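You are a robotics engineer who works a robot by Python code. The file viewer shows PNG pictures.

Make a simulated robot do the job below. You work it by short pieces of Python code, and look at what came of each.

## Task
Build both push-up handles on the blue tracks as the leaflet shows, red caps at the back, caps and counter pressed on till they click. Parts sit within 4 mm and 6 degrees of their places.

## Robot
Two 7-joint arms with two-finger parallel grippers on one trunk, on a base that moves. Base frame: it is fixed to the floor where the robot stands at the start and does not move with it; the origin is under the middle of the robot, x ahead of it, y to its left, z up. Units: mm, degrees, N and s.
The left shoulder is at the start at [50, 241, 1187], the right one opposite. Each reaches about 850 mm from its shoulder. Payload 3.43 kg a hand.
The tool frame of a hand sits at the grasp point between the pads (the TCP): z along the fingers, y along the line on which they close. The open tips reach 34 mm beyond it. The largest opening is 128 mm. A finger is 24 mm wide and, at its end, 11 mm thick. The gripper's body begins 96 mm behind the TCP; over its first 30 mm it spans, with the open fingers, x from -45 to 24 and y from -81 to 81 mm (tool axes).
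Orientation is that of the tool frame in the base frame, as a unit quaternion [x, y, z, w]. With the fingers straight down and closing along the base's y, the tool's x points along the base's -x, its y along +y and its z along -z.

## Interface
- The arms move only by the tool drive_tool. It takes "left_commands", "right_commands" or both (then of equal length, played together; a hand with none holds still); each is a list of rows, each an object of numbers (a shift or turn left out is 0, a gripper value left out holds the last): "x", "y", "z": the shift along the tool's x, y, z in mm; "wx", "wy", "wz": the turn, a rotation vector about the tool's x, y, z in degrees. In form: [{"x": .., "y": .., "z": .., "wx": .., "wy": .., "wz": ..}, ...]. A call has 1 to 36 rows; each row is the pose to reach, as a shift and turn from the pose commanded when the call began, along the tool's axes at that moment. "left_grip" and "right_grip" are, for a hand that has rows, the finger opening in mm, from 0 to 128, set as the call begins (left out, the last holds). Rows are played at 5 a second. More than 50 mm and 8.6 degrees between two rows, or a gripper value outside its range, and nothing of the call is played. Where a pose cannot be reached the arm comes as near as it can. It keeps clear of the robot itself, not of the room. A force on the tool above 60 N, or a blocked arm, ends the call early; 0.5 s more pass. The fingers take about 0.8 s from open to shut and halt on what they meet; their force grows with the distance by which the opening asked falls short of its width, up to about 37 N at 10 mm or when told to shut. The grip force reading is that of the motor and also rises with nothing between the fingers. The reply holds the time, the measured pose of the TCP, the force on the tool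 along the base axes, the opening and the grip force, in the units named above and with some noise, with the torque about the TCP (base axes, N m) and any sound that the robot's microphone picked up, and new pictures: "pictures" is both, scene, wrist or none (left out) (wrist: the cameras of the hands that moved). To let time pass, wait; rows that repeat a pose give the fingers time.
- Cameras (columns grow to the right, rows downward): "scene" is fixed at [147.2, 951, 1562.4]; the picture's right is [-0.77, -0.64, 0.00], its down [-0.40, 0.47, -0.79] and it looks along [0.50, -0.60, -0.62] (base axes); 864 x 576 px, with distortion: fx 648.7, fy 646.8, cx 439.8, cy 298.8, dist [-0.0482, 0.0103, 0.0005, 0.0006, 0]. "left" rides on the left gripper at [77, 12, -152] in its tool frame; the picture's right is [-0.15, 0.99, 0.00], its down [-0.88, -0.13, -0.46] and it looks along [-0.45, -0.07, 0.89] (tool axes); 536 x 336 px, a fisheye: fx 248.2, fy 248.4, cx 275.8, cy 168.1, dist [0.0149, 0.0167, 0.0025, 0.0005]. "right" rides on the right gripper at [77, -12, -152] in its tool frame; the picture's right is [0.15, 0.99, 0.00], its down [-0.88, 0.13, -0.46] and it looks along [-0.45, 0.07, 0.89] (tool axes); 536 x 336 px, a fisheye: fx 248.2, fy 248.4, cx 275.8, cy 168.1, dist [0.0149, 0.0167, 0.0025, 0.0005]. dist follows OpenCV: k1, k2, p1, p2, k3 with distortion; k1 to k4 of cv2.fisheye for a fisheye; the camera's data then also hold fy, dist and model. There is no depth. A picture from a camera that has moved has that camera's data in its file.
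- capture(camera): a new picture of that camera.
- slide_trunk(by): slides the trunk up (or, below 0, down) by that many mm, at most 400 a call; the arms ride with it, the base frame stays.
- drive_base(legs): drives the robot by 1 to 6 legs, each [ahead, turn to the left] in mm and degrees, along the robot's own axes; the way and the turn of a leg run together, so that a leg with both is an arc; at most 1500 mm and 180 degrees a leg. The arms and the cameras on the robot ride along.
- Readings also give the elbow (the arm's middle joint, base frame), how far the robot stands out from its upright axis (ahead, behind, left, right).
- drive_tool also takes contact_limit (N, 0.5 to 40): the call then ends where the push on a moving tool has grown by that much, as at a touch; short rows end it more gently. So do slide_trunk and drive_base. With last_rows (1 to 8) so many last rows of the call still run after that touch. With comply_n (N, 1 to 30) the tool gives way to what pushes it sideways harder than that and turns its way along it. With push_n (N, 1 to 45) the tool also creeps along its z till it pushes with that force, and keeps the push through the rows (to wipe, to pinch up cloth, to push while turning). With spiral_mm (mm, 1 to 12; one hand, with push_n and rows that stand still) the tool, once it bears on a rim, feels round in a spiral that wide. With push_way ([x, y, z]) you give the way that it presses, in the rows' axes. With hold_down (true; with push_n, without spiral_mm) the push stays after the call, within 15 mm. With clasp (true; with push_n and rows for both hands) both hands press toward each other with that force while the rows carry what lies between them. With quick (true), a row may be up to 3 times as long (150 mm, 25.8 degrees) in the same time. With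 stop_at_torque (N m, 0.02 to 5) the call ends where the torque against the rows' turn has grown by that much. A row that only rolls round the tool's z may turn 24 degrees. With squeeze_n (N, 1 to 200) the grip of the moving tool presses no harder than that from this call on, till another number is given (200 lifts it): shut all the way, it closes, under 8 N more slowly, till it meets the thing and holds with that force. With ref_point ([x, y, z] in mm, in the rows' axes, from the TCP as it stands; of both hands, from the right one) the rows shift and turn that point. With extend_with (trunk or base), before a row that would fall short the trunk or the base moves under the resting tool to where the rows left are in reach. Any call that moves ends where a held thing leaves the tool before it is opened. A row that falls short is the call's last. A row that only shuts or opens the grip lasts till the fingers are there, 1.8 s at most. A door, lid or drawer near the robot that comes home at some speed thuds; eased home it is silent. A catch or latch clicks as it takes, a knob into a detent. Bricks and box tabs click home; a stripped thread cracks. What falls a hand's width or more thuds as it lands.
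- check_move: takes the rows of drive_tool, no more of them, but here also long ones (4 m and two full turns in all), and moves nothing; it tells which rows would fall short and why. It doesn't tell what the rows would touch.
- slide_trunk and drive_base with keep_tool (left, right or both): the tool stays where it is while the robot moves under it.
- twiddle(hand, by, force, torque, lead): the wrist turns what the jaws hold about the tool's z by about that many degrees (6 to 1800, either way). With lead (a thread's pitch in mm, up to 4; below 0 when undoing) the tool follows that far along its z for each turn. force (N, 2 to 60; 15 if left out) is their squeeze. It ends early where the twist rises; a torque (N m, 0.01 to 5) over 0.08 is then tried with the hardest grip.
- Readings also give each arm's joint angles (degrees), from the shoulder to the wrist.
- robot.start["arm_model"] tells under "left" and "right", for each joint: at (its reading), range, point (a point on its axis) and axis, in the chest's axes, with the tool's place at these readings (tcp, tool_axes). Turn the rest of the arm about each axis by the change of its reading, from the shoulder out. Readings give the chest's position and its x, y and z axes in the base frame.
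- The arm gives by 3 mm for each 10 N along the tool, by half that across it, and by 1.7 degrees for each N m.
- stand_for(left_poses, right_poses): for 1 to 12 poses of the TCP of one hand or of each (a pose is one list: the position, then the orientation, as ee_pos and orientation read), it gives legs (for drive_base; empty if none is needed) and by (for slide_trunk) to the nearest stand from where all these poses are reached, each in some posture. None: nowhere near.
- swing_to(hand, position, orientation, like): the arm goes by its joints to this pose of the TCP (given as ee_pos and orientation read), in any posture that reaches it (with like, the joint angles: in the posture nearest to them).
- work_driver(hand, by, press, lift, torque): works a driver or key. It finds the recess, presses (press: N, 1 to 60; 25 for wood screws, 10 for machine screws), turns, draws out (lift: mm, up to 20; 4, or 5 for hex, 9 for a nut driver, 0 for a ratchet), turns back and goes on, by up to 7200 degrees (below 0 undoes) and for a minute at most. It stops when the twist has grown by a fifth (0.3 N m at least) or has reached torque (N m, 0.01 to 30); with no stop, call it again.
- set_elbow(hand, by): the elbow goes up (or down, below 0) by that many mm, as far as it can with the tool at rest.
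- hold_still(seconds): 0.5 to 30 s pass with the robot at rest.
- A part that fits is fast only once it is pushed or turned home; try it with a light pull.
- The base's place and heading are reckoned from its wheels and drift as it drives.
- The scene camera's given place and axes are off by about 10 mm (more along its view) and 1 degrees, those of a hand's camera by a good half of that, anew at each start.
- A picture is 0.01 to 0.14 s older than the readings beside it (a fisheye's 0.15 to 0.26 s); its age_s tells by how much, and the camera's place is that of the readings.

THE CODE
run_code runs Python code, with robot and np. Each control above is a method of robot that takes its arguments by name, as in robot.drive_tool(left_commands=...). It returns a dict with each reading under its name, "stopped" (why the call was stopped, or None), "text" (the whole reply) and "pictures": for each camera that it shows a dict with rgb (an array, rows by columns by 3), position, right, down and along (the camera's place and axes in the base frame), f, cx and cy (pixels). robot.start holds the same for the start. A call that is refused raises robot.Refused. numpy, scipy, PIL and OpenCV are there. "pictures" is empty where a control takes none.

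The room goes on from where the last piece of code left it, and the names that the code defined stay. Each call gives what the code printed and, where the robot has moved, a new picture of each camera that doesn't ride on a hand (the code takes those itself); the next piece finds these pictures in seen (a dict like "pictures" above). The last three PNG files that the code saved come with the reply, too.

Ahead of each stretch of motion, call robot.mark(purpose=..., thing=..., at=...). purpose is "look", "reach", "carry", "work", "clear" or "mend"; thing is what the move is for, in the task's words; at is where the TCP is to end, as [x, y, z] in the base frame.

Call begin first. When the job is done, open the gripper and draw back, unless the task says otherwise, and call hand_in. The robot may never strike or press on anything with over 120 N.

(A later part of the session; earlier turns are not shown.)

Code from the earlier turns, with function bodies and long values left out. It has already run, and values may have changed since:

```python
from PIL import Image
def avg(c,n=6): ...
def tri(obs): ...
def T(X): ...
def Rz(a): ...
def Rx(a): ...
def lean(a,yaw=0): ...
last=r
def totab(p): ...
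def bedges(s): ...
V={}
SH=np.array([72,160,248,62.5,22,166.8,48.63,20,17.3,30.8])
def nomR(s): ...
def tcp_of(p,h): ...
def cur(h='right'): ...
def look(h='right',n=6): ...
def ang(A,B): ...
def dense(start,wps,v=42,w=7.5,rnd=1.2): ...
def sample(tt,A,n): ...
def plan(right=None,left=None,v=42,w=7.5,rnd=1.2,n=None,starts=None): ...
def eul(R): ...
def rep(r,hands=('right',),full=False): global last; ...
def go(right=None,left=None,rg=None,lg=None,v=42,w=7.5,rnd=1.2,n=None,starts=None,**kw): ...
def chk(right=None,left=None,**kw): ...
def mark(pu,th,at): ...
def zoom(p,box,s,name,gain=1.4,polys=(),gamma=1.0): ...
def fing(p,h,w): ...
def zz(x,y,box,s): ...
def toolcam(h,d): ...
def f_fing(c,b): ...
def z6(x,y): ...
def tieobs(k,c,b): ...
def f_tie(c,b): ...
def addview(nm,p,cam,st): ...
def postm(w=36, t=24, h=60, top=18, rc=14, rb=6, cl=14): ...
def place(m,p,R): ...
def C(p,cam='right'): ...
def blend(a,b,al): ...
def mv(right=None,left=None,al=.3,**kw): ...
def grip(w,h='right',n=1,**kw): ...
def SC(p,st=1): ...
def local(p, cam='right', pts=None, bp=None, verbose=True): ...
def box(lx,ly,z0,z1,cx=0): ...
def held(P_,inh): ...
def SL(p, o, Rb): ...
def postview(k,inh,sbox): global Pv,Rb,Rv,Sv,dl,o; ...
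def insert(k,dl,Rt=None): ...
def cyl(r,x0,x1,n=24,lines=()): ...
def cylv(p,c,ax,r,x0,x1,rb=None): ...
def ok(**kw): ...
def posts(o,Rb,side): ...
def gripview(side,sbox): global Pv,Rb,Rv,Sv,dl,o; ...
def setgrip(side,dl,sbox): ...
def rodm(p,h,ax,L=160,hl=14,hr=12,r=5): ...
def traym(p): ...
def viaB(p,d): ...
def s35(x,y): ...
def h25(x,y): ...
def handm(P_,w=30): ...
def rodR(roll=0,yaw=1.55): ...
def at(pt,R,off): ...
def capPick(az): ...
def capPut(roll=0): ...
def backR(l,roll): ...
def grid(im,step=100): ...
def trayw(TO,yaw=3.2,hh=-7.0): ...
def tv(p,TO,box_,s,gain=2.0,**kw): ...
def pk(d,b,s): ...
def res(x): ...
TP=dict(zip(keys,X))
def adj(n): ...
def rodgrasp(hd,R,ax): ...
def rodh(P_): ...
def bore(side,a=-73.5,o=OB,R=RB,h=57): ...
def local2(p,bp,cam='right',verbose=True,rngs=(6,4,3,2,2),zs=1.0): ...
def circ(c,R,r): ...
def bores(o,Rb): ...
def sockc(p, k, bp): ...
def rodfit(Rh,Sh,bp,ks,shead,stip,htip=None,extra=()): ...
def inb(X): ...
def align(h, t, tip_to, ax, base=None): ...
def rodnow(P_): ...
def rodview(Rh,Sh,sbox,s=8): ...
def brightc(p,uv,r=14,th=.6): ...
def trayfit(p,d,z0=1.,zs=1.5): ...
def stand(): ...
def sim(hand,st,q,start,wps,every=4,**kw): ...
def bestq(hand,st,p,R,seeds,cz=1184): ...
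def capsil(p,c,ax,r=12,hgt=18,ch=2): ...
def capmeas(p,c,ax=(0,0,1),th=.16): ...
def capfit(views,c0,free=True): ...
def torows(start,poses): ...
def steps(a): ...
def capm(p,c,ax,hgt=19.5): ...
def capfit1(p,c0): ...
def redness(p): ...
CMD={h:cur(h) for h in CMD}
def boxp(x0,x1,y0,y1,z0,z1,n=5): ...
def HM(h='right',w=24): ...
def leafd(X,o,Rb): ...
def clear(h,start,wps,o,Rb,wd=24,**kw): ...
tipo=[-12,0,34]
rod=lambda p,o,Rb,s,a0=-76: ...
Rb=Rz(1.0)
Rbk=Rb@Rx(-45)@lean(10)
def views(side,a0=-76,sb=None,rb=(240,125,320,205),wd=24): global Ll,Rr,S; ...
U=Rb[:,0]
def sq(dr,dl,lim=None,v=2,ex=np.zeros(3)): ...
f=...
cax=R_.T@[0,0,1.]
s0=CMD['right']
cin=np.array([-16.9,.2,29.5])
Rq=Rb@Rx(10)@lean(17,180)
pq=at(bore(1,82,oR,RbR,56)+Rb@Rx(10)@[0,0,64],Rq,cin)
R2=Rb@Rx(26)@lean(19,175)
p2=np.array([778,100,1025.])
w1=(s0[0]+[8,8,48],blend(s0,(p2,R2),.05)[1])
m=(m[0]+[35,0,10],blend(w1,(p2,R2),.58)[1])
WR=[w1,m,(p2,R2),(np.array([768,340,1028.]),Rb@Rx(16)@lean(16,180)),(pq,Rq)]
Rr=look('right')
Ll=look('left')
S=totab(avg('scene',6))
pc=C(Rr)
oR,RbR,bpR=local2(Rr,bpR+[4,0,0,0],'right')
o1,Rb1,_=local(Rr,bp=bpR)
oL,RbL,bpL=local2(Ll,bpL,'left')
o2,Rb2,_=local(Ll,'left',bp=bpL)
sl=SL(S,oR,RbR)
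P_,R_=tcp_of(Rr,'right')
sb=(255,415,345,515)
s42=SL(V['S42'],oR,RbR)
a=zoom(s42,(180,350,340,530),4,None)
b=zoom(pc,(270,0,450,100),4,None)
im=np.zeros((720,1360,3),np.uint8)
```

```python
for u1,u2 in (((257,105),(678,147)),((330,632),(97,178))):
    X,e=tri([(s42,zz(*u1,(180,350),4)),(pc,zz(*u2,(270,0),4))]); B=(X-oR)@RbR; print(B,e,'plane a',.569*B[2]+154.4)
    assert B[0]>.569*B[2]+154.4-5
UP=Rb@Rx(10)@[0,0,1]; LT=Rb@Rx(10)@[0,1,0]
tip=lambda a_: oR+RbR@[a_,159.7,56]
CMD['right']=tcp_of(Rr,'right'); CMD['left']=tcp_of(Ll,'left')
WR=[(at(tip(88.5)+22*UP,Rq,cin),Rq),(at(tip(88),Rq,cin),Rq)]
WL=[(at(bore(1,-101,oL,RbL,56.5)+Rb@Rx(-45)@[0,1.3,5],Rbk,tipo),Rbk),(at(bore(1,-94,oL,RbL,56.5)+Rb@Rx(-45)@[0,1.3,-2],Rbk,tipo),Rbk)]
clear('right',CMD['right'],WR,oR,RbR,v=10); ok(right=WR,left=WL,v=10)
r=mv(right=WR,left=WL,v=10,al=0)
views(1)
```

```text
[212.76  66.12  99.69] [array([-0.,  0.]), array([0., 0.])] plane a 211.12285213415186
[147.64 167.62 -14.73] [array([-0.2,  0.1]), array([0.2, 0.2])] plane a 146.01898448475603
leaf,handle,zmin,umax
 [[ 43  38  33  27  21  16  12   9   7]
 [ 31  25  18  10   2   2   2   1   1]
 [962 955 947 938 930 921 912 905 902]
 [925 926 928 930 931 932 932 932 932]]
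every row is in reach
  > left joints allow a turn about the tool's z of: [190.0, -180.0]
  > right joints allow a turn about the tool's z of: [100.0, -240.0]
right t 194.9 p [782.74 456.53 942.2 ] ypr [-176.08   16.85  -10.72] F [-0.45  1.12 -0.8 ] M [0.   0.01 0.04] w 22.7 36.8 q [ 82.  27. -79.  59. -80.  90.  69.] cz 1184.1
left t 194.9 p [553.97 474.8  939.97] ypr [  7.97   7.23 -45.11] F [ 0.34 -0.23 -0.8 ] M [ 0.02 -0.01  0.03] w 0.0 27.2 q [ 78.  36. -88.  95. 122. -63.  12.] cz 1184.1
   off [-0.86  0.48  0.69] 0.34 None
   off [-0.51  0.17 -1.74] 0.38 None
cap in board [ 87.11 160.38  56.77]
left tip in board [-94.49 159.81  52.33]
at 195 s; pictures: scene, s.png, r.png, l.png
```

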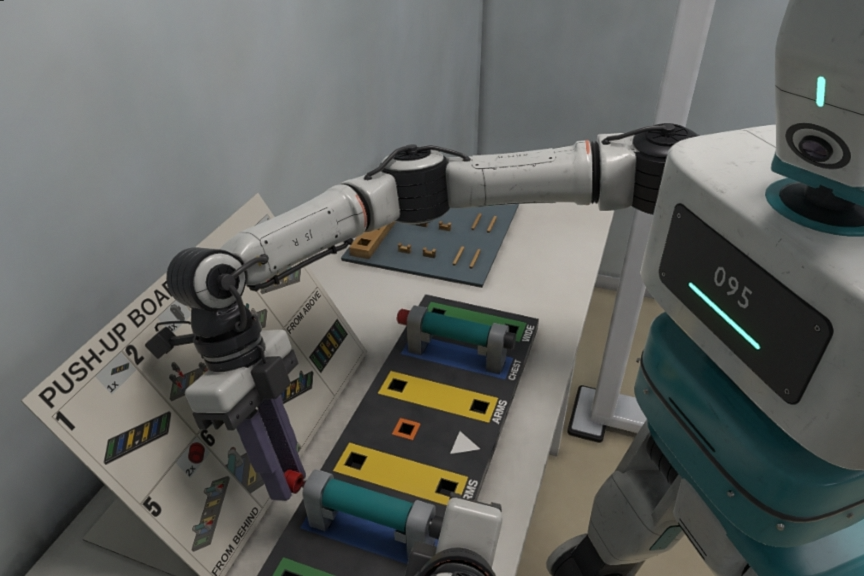

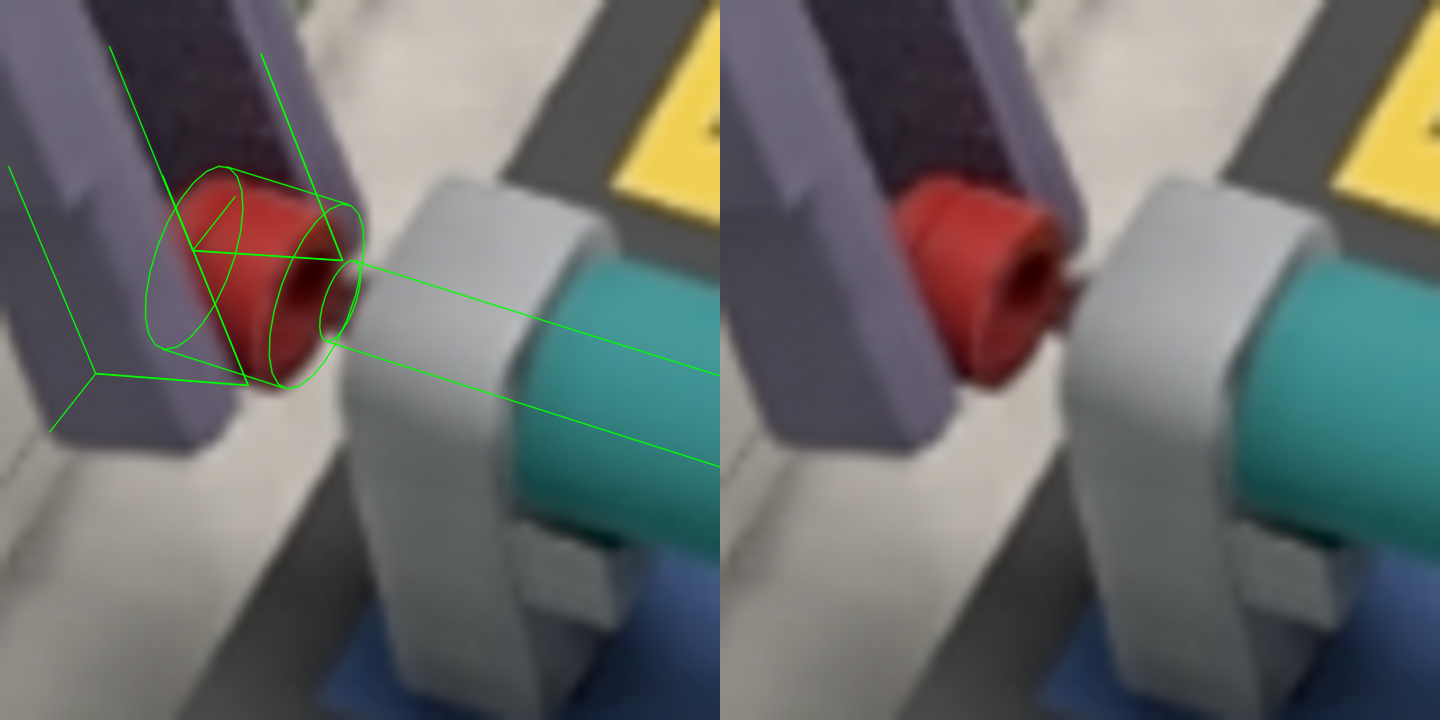

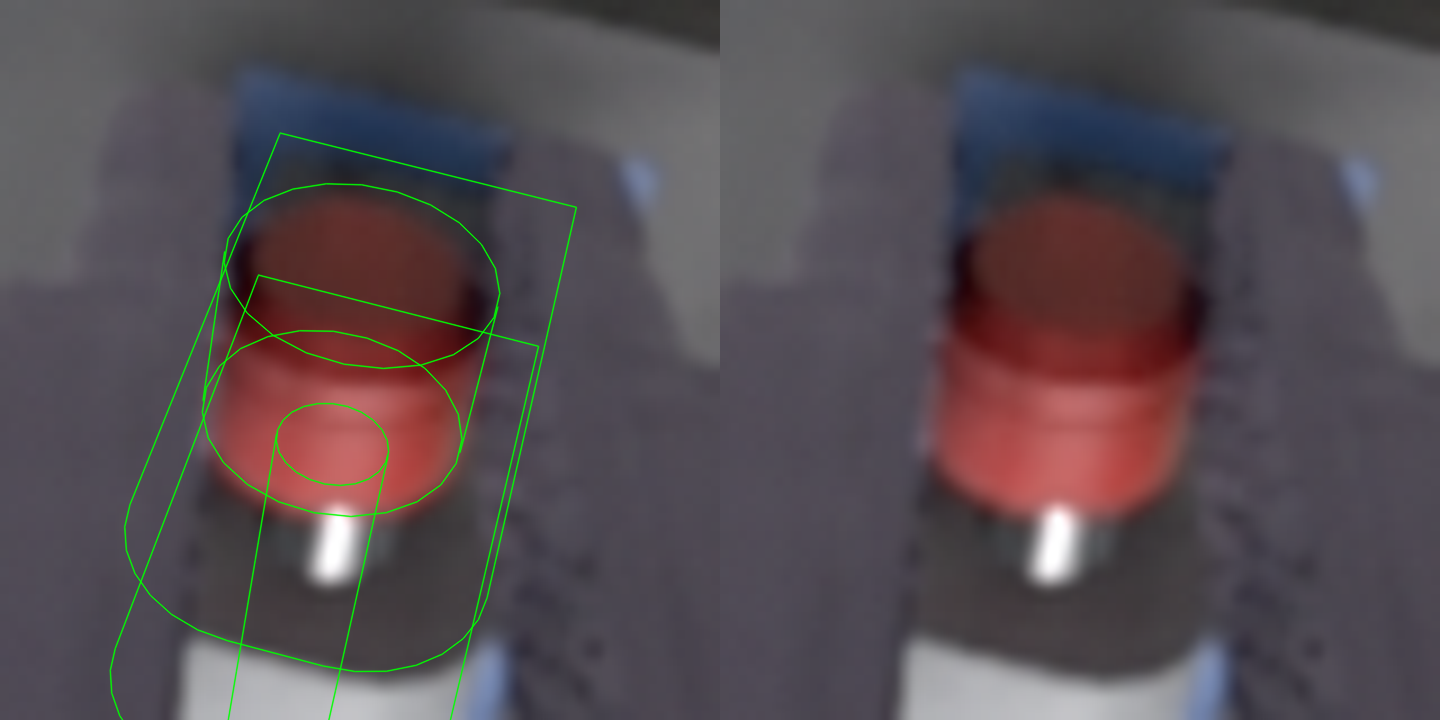

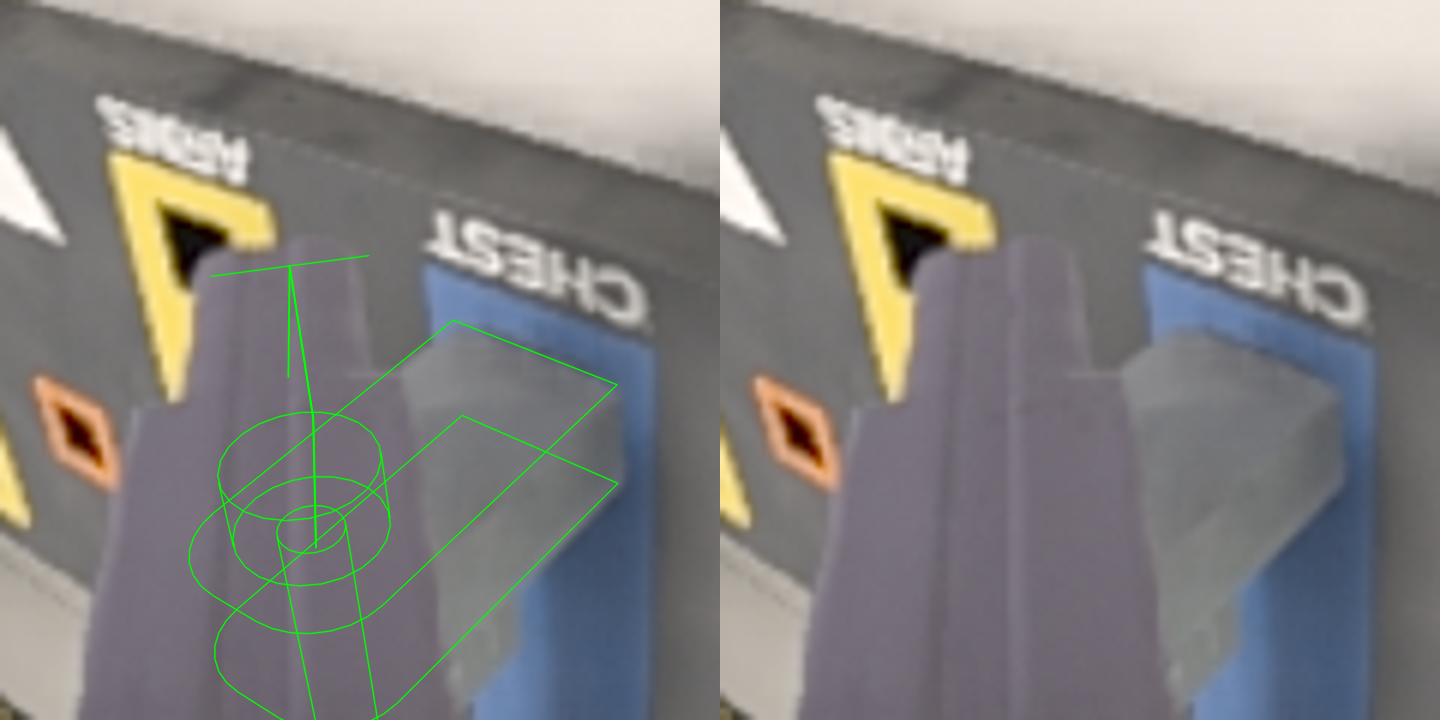

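```python
V['R46']=Rr; V['L46']=Ll; V['S46']=S
R12=look('right',16); pc=C(R12)
o3,Rb3,_=local2(R12,bpR,'right'); P_,R_=tcp_of(R12,'right'); print((P_+R_@cin-o3)@Rb3)
rb=(250,160,305,215)
a=zoom(pc,rb,13,None,gain=3,polys=rod(pc,o3,Rb3,1)[4:]+capm(pc,P_+R_@cin,R_@cax,18)+posts(o3,Rb3,1)[:2],gamma=.9); b=zoom(pc,rb,13,None,gain=4.5,gamma=1)
Image.fromarray(np.hstack([a,b])).save('r.png')
p45=C(V['R45']); rb=(260,112,300,152)
a=zoom(p45,rb,18,None,gain=3,polys=rod(p45,oR,RbR,1)[4:]+[circ(bore(1,73.5,oR,RbR),RbR,6)]); b=zoom(p45,rb,18,None,gain=3)
Image.fromarray(np.hstack([a,b])).save('l.png')
```

```text
board [673.22 296.19 863.62   1.32   0.22  -0.09] +- [0.33 0.22 0.35 0.05 0.05 0.1 ] 105 0.09
[ 88.14 161.38  55.89]
at 195 s; pictures: r.png, l.png
```

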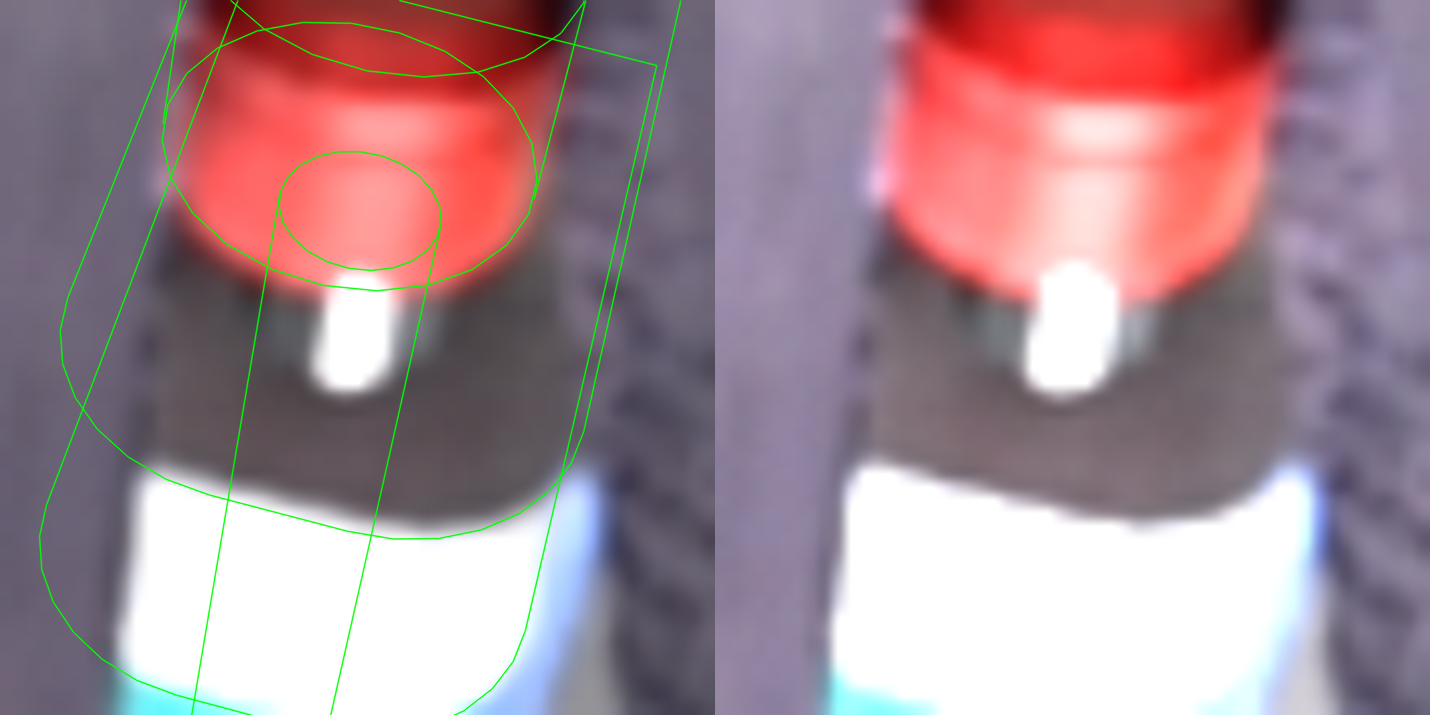

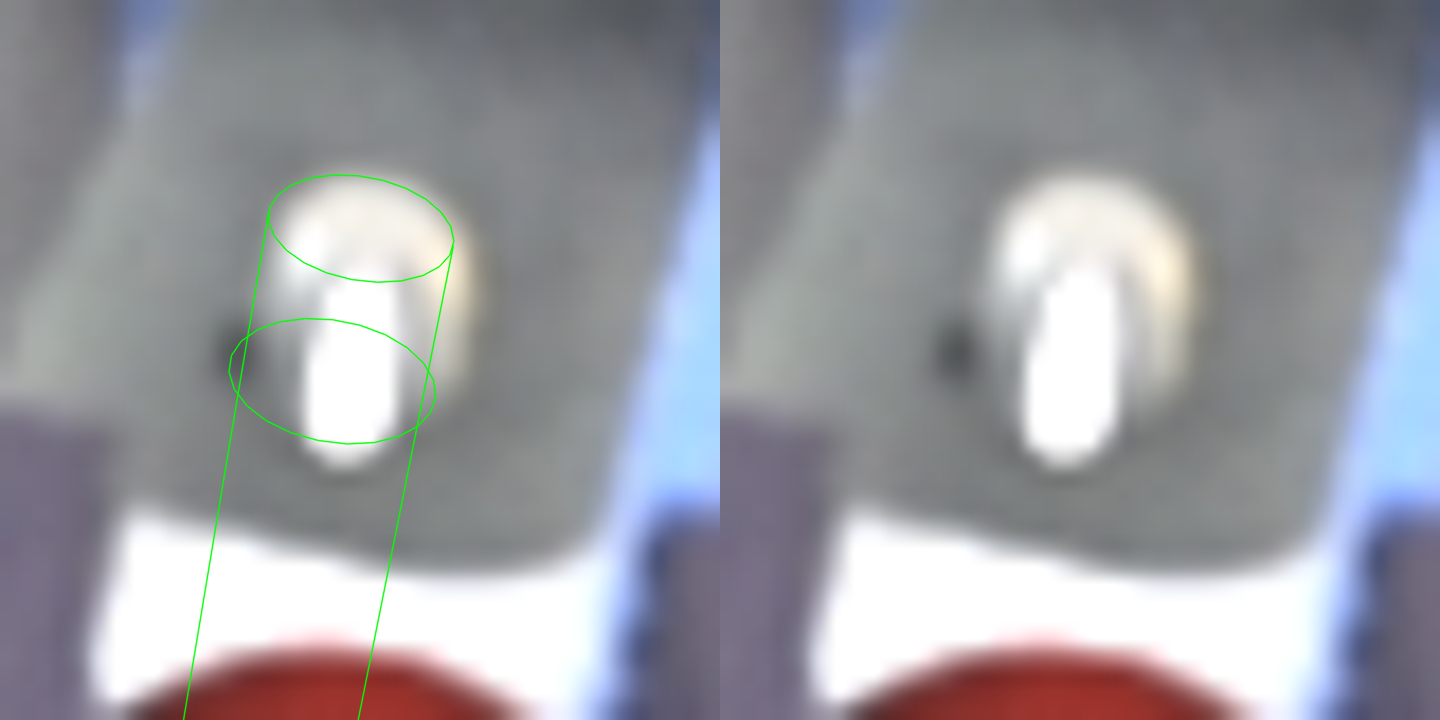

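```python
mark('work','press the second red cap onto the left rod tip, left hand backing the head',at(tip(74),Rq,cin))
pr,Rr_=CMD['right']; pl,Rl_=CMD['left']
d=np.array([0,-1.7,-.8])
r=mv(right=[(pr+d-1*U,Rr_),(pr+d-9.5*U,Rr_)],left=[(pl+[0,0,1.5]+8*U,Rl_)],v=2.5,al=0,contact_limit=6)
views(1)
```

```text
> left joints allow a turn about the tool's z of: [190.0, -180.0]
  > right joints allow a turn about the tool's z of: [100.0, -240.0]
right t 196.5 p [771.96 454.41 941.29] ypr [-176.11   16.84  -10.77] F [-1.05 -0.27  0.2 ] M [ 0.04 -0.01  0.  ] w 22.7 37.0 q [ 82.  28. -79.  62. -80.  89.  71.] cz 1184.1
left t 196.5 p [561.75 474.52 942.35] ypr [  8.02   7.29 -45.26] F [-0.12  0.57 -0.7 ] M [0.   0.01 0.04] w 0.0 27.0 q [ 78.  35. -88.  93. 122. -64.  12.] cz 1184.1
   off [-2.14  0.22  0.59] 0.41 None
   off [-0.74 -0.25 -0.86] 0.31 None
cap in board [ 76.3  158.51  55.91]
left tip in board [-86.68 159.36  54.8 ]
at 197 s; pictures: scene, s.png, r.png, l.png
```

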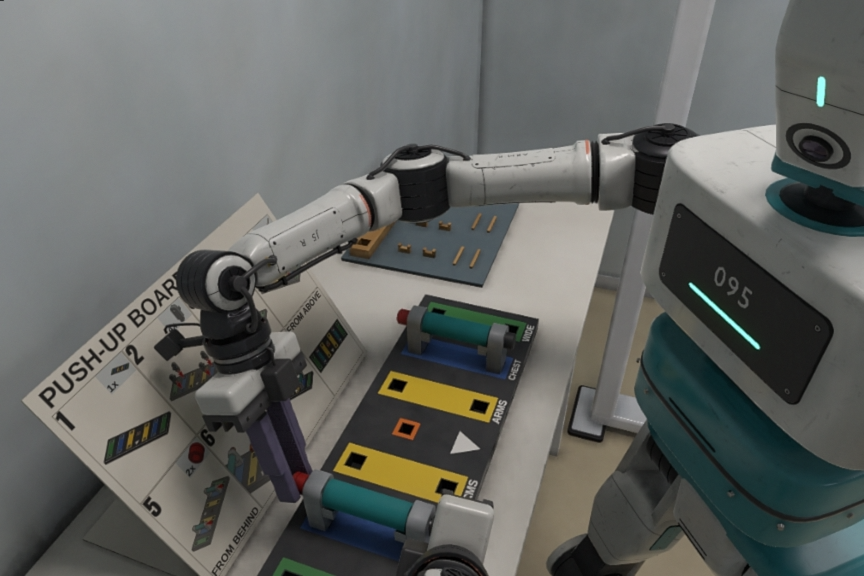

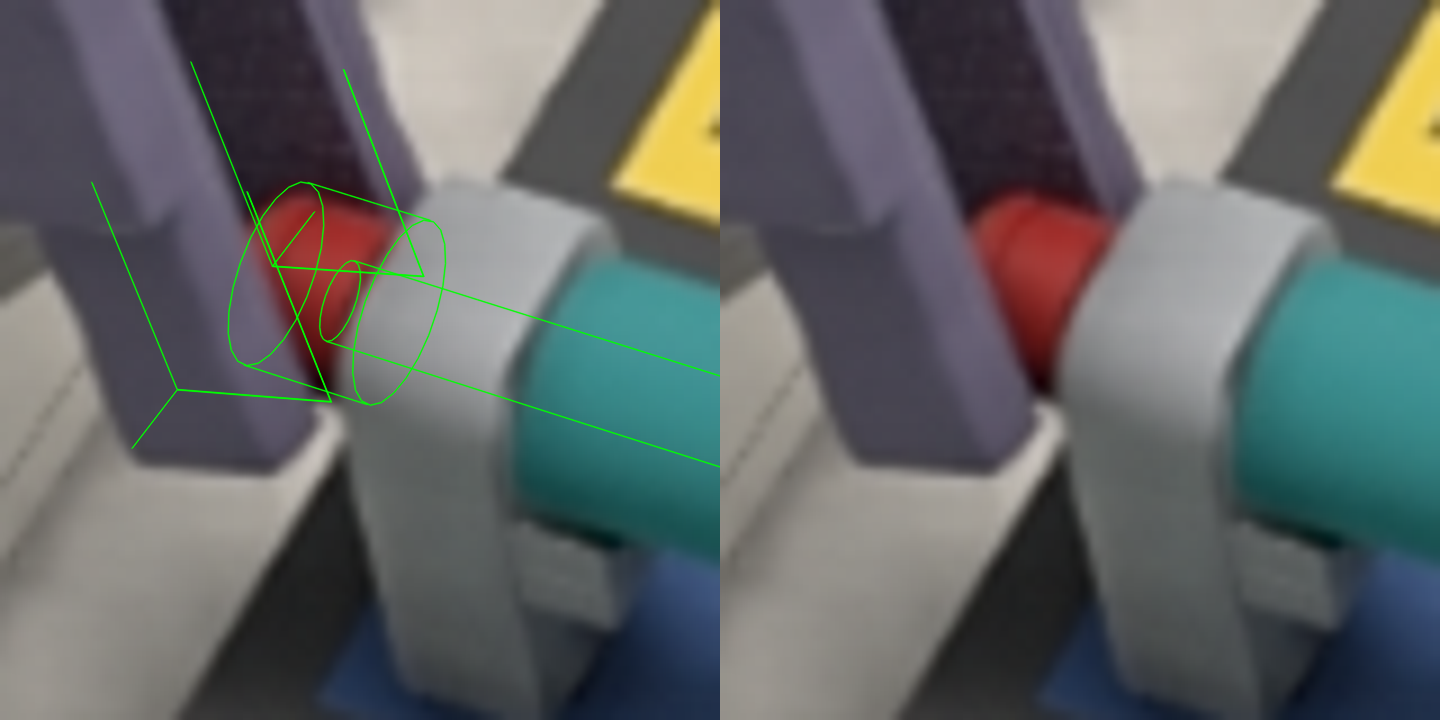

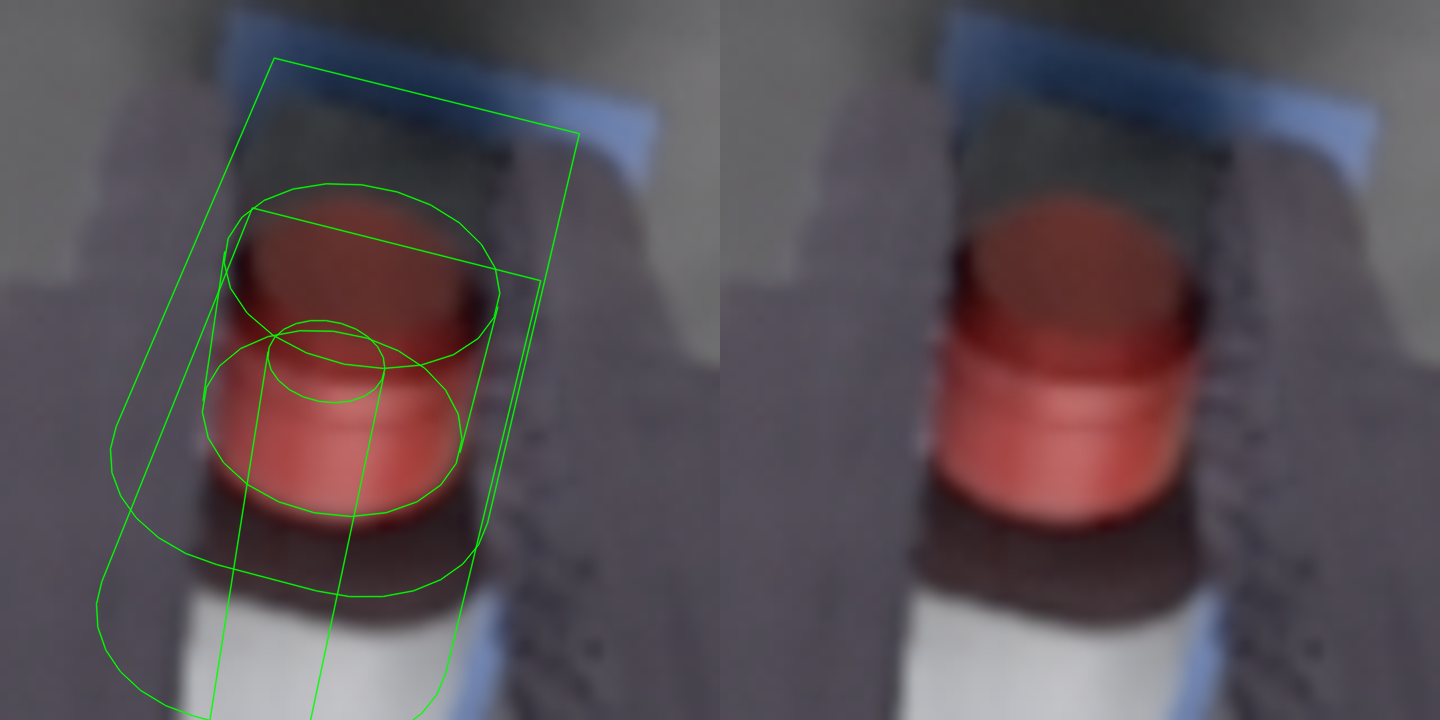

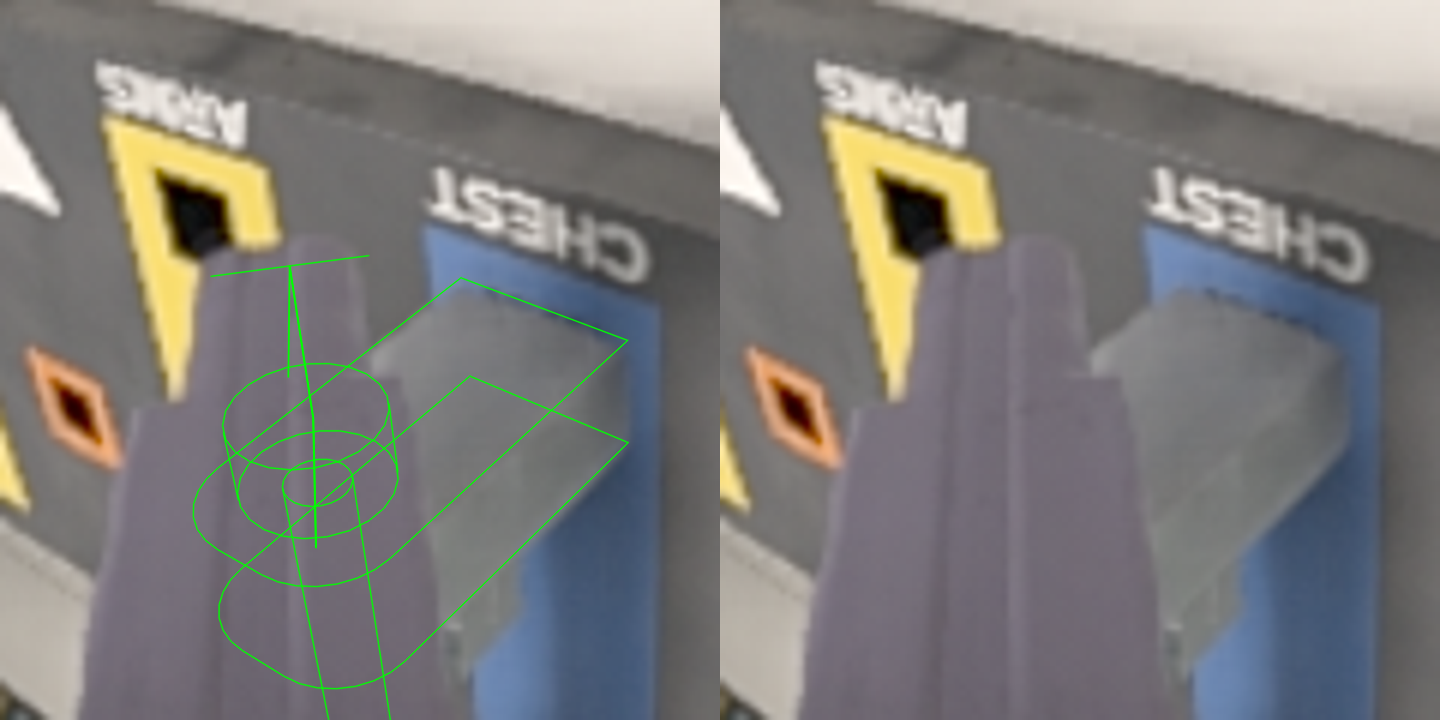

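```python
r=sq(6.5,5.5,25)
```

```text
> left joints allow a turn about the tool's z of: [190.0, -180.0]
  > right joints allow a turn about the tool's z of: [100.0, -240.0]
  > heard: snap
right t 197.8 p [769.67 454.41 941.32] ypr [-176.3    16.26  -10.76] F [6.24 0.23 0.4 ] M [ 0.03 -0.18 -0.03] w 22.7 36.9 q [ 82.  28. -79.  64. -81.  89.  73.] cz 1184.0
left t 197.8 p [563.96 474.6  941.3 ] ypr [  7.55   6.8  -45.16] F [-5.42 -0.63  0.2 ] M [-0.01  0.12 -0.12] w 0.0 26.7 q [ 78.  34. -88.  92. 122. -64.  12.] cz 1184.0
   off [2.07 0.33 0.62] 0.70 None
   off [-4.03 -0.26 -1.91] 0.64 None
cap [ 74.25 158.64  55.7 ] left [-84.84 159.29  53.59]
at 198 s; pictures: scene
```

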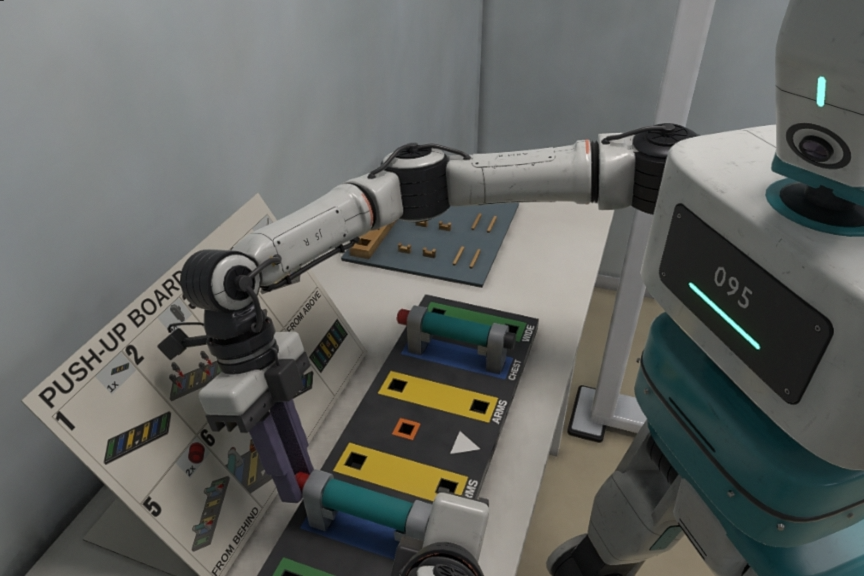

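```python
mark('work','light pull on the second red cap to check it holds',CMD['right'][0]+8.5*U)
r=sq(-8.5,-12,v=4)
cn=np.array([957-5,-336-3.5,865.5+8])
seeds=[last['right_joint angles'],[60,110,-70,60,-70,90,20]]
for l in (-40,-35,-30,-25,-20,-15,-10,0):
    Rc=lean(l,183); a=bestq('right',stand(),at(cn,Rc,[0,0,27]),Rc,seeds); a2=bestq('right',stand(),at(cn+[0,0,60],Rc,[0,0,27]),Rc,seeds)
    Rd=lean(l,181); b=bestq('right',stand(),at(oR+RbR@[20,0,8],Rd,[0,0,27]),Rd,seeds); b2=bestq('right',stand(),at(oR+RbR@[20,0,70],Rd,[0,0,27]),Rd,seeds)
    print(l,np.round(a[0]),'%.0f %.0f | %.0f %.0f'%(a[1],a[2],a2[1],a2[2]),np.round(b[0]),'%.0f %.0f | %.0f %.0f'%(b[1],b[2],b2[1],b2[2]))
print([k for k in V])
```

```text
> left joints allow a turn about the tool's z of: [190.0, -180.0]
  > right joints allow a turn about the tool's z of: [100.0, -240.0]
right t 199.2 p [771.85 454.12 940.66] ypr [-175.93   17.12  -10.73] F [-5.53  0.26 -0.6 ] M [-0.03  0.17  0.04] w 22.7 36.7 q [ 82.  27. -79.  61. -80.  89.  71.] cz 1183.6
left t 199.2 p [556.19 474.61 942.14] ypr [  8.03   7.36 -45.15] F [0.1  0.28 0.  ] M [-0.02 -0.02 -0.02] w 0.0 27.7 q [ 79.  36. -89.  94. 122. -63.  12.] cz 1183.6
   off [-4.25 -0.1  -0.04] 0.47 None
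   off [ 0.21 -0.05 -1.06] 0.42 None
cap [ 76.06 158.12  55.4 ] left [-92.2  159.58  54.56]
-40 [  85.  117. -113.   63.  -48.   32.  -39.] 0 30 | 0 27 [  91.   31. -117.  133. -132.  103.  145.] 0 11 | 0 7
-35 [  75.  113. -109.   59.  -45.   35.  -38.] 0 34 | 0 30 [  90.   36. -113.  132. -129.  100.  139.] 0 12 | 0 8
-30 [  66.  109. -104.   55.  -41.   40.  -37.] 0 38 | 0 34 [  89.   40. -109.  132. -125.   97.  134.] 0 12 | 0 10
-25 [ 57. 105. -97.  49. -40.  46. -36.] 0 42 | 0 38 [  89.   43. -105.  130. -121.   94.  128.] 0 14 | 0 12
-20 [ 60. 101. -95.  41. -48.  55. -33.] 0 39 | 0 41 [  88.   46. -102.  128. -117.   91.  123.] 0 16 | 0 14
-15 [ 53.  94. -86.  30. -50.  64. -35.] 0 28 | 0 30 [  87.   48.  -99.  126. -112.   89.  118.] 0 18 | 0 17
-10 [ 51.  82. -49.   8. -86.  77. -40.] 5 6 | 3 7 [  86.   50.  -97.  123. -107.   87.  113.] 0 21 | 0 20
0 [  77.   76.  -23.    2. -146.   86.  -43.] 68 0 | 53 11 [ 84.  52. -93. 116. -96.  85. 102.] 0 28 | 0 27
['S0', 'L0', 'L1', 'R1', 'L2', 'R2', 'R40', 'L40', 'S40', 'R41', 'L41', 'S41', 'R42', 'L42', 'S42', 'R43', 'R44', 'R45', 'L45', 'S45', 'R46', 'L46', 'S46']
at 199 s; pictures: scene
```

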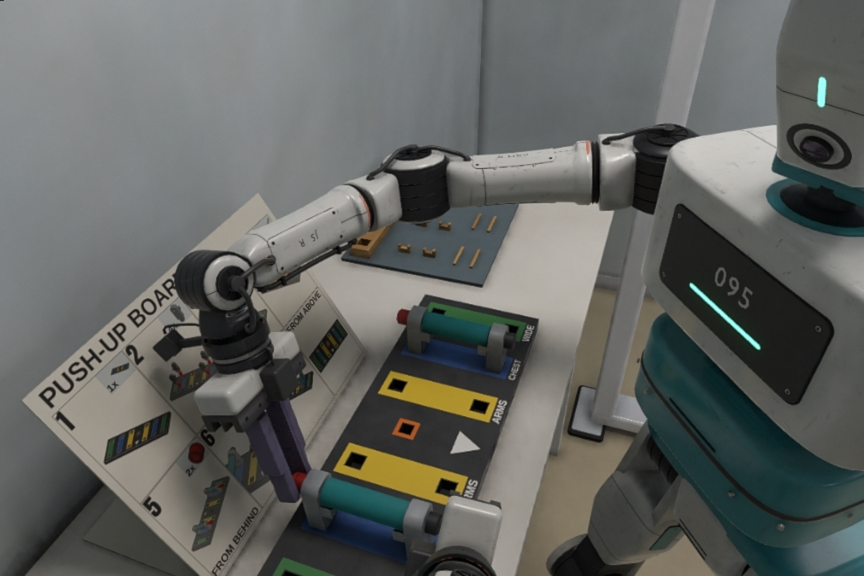

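```python
LC=-23; Rc=lean(LC,182.8); kin=np.array([-12,0,34.])+lean(LC,180).T@[6,0,-2.5]  # counter's bottom centre in the tool
cn=np.array([952,-338.5,865.5])
pr,Rr_=CMD['right']; s0=(pr-4.3*U,Rr_)
pc_=at(cn+[-18,0,62],Rc,kin)
WR=[(s0[0]+3*U+62*UP,Rr_),(np.array([745,150,1025.]),Rb@Rx(12)@lean(2,180)),(pc_,Rc)]
l0=CMD['left']; WL=[(l0[0]+[-35,35,40],Rbk),(np.array([440,610,1040.]),Rbk)]
qr=sim('right',stand(),last['right_joint angles'],s0,WR,every=3); clear('right',s0,WR,oR,RbR,64)
ql=sim('left',stand(),last['left_joint angles'],l0,WL,every=3); clear('left',l0,WL,oL,RbL,70)
chk(right=WR,left=WL); chk(right=WR+[(at(cn,Rc,kin),Rc)])
```

```text
0 [ 83.  28. -79.  63. -80.  90.  71.] err 0 marg 25 [ 736.  133. 1159.]
3 [ 88.  44. -78.  84. -77.  93.  79.] err 0 marg 22 [ 748.   47. 1182.]
6 [ 88.  69. -77. 109. -78.  91.  80.] err 0 marg 24 [ 717.  -81. 1188.]
9 [ 89.  93. -75. 122. -77.  91.  69.] err 0 marg 22 [ 636. -185. 1192.]
12 [ 86. 109. -77. 117. -82.  88.  47.] err 0 marg 27 [ 563. -230. 1197.]
15 [ 85. 118. -80. 105. -86.  82.  25.] err 0 marg 29 [ 519. -246. 1202.]
18 [ 85. 119. -85.  86. -86.  74.   4.] err 0 marg 28 [ 513. -247. 1200.]
21 [ 89. 113. -90.  60. -82.  68. -18.] err 0 marg 34 [ 544. -238. 1190.]
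22 [ 89. 111. -91.  54. -81.  68. -22.] err 0 marg 36 [ 553. -234. 1188.]
leaf,handle,zmin,umax
 [[ 24  38  52  64  76  87  99 111 124 124 113 114 129 154 185 220 254 285 317 351 385 413 428]
 [  0  19  38  48  76 105  70  46  45  50  53  56  77 111 149 189 230 269 305 337 370 398 412]
 [914 944 961 964 967 971 974 977 981 980 976 972 968 963 959 955 951 947 943 939 935 932 930]
 [921 922 917 907 897 887 876 866 856 855 863 873 882 891 900 909 918 927 936 945 953 960 964]]
0 [ 79.  38. -88.  95. 123. -64.  12.] err 0 marg 41 [ 213.  720. 1139.]
3 [ 82.  51. -82.  99. 128. -76.   8.] err 0 marg 36 [ 144.  734. 1160.]
6 [ 84.  59. -78.  96. 132. -87.   3.] err 0 marg 28 [ 100.  734. 1171.]
leaf,handle,zmin,umax
 [[238 262 290 316 342 365 376]
 [ 11  30  65 101 138 167 182]
 [895 914 933 949 964 976 982]
 [572 556 534 512 491 473 465]]
rows [23, 23] every row is in reach
rows [25] every row is in reach
at 199 s; pictures: scene
```

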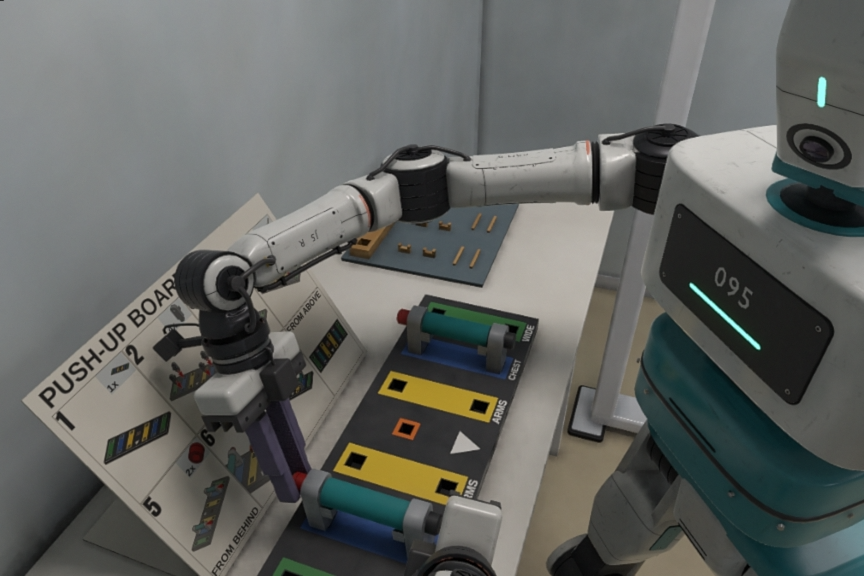

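```python
tt,A=dense(s0,WR); rows=sample(tt,A,25); dd=np.array([[(p_-s0[0])@LT,(p_-s0[0])@UP,(p_-s0[0])@U] for p_,_ in rows[:4]]); print(dd)
assert all(abs(x[0])<8 for x in dd if x[1]<35)
mark('clear','second red cap',s0[0])
r=mv(right=[s0],n=2,al=0)
r=grip(64)
mark('reach','counter',at(cn,Rc,kin))
r=mv(right=WR,left=WL,lg=70,n=25,al=.5)
Rr=look('right'); Ll=look('left'); S=totab(avg('scene',6)); V['R48']=Rr; V['L48']=Ll; V['S48']=S
pc=C(Rr)
def ctr(c,R,hx=25,hy=20,hz=16): 
    q=np.array([[-hx,-hy],[hx,-hy],[hx,hy],[-hx,hy],[-hx,-hy]]); return place([np.c_[q,np.zeros(5)],np.c_[q,np.full(5,hz)]],c,R)
zoom(pc,(0,0,536,336),2.6,'r.png',polys=[f(TP[k]) for k in TP]+ctr(cn,Rz(2.8)))
zoom(S,(270,445,480,565),6,'s.png',gamma=.8)
```

```text
[[ -0.    15.07   0.73]
 [ -1.72  43.86   1.89]
 [-21.15  66.38   0.34]
 [-56.34  76.61  -3.95]]
  > right joints allow a turn about the tool's z of: [100.0, -240.0]
right t 199.8 p [771.43 455.91 941.37] ypr [-176.15   16.73  -10.76] F [-0.57  0.2   1.  ] M [-0.03 -0.02  0.02] w 22.7 37.0 q [ 82.  28. -79.  63. -80.  89.  72.] cz 1183.7
   off [-0.37  1.76  0.67] 0.41 None
  > right joints allow a turn about the tool's z of: [100.0, -240.0]
right t 200.7 p [770.28 455.33 940.1 ] ypr [-176.08   16.96  -10.64] F [ 0.28 -0.42  0.1 ] M [-0.02 -0.03 -0.01] w 64.6 0.1 q [ 82.  28. -79.  62. -80.  89.  72.] cz 1183.6
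  > left joints allow a turn about the tool's z of: [180.0, -180.0]
  > right joints allow a turn about the tool's z of: [190.0, -150.0]
right t 206.2 p [ 921.86 -337.92  963.84] ypr [-177.5   -22.54   -0.19] F [0.7  0.49 0.  ] M [-0.02  0.02 -0.01] w 64.6 0.0 q [ 92. 112. -90.  56. -84.  70. -21.] cz 1183.5
left t 206.2 p [ 439.5   610.96 1038.49] ypr [  8.08   7.45 -45.16] F [-0.19 -0.25  0.5 ] M [-0.02  0.02  0.  ] w 70.2 0.0 q [ 86.  60. -81.  96. 133. -86.   2.] cz 1183.5
   off [-3.91  0.98 -2.14] 0.54 None
   off [-0.5   0.96 -1.51] 0.48 None
at 206 s; pictures: scene, r.png, s.png
```

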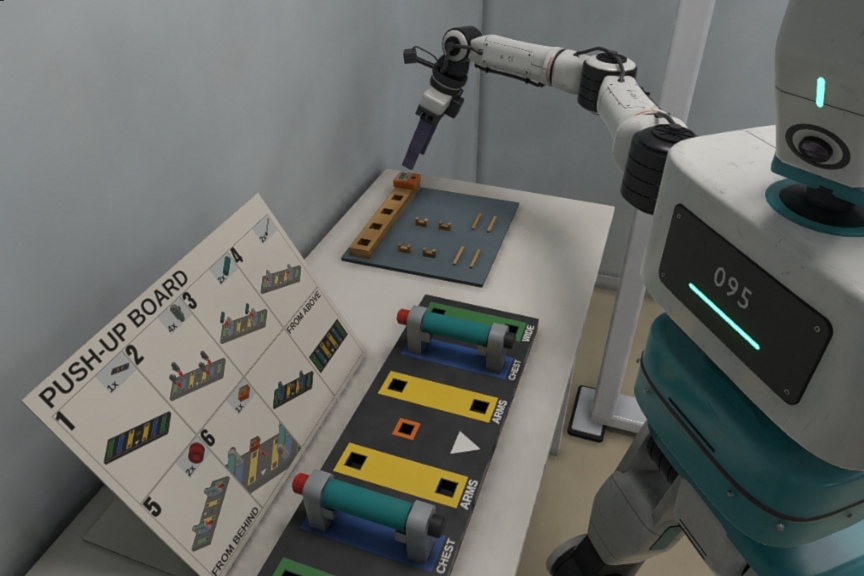

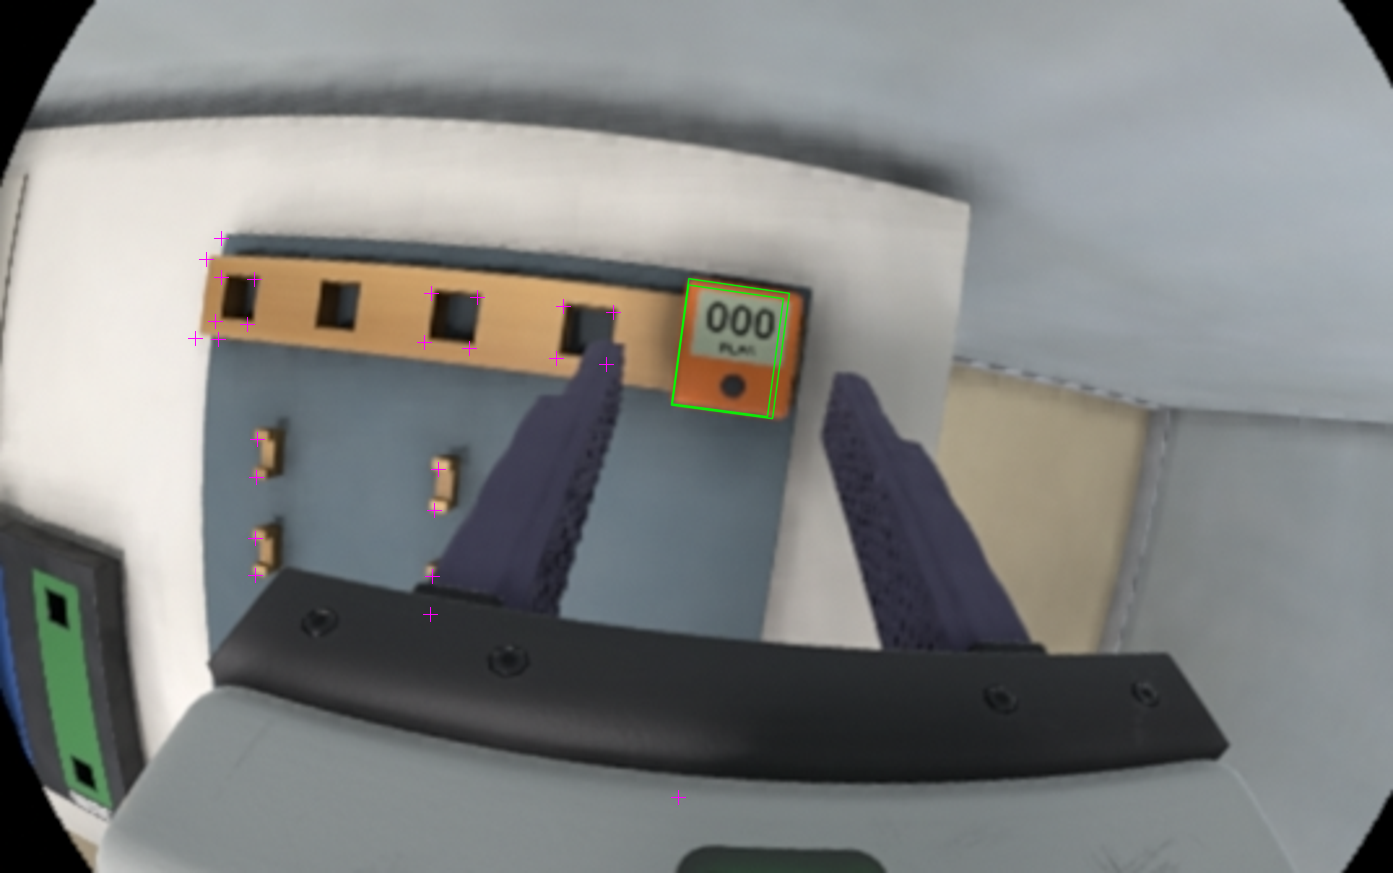

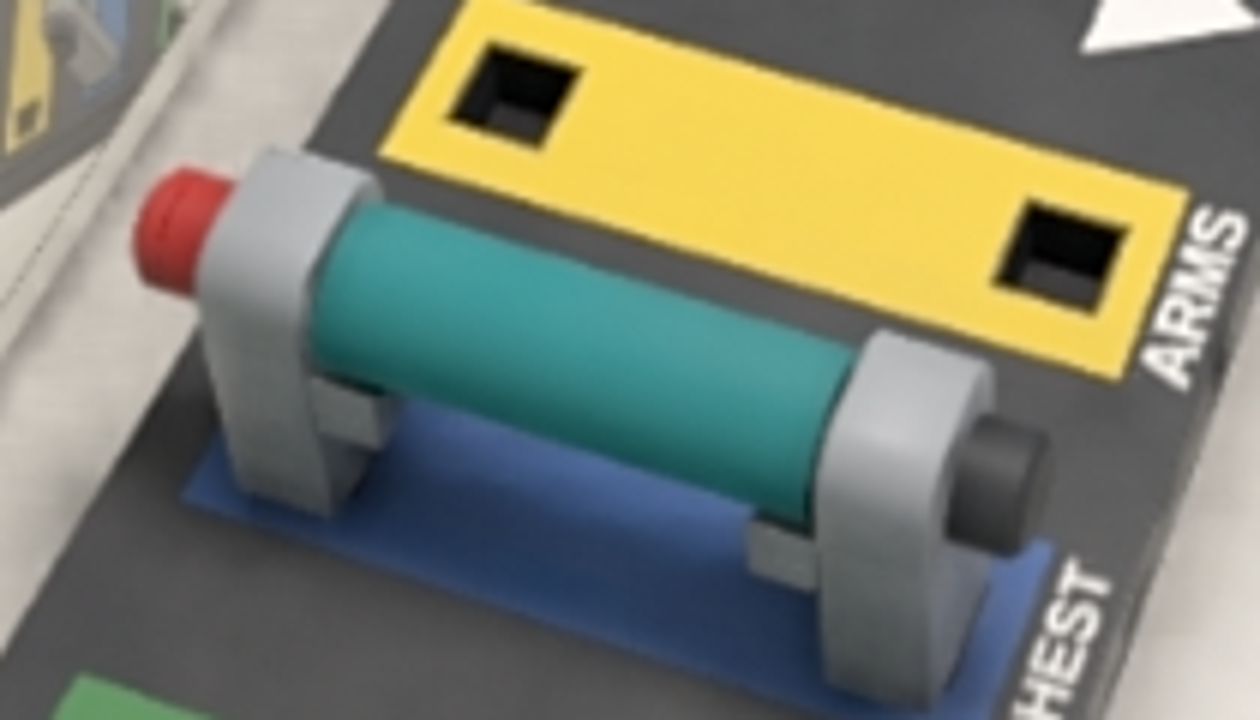

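```python
zoom(pc,(70,85,250,165),8,'a.png',polys=[f(TP[k]) for k in TP],gamma=.8)
zoom(pc,(245,95,325,175),11,'b.png',gamma=.8)
zoom(C(V['R42']),(30,135,110,205),12,'c.png',polys=ctr(f([957,-336,865.5]),Rz(2.8)),gamma=.8)
```

```text
at 206 s; pictures: a.png, b.png, c.png
```

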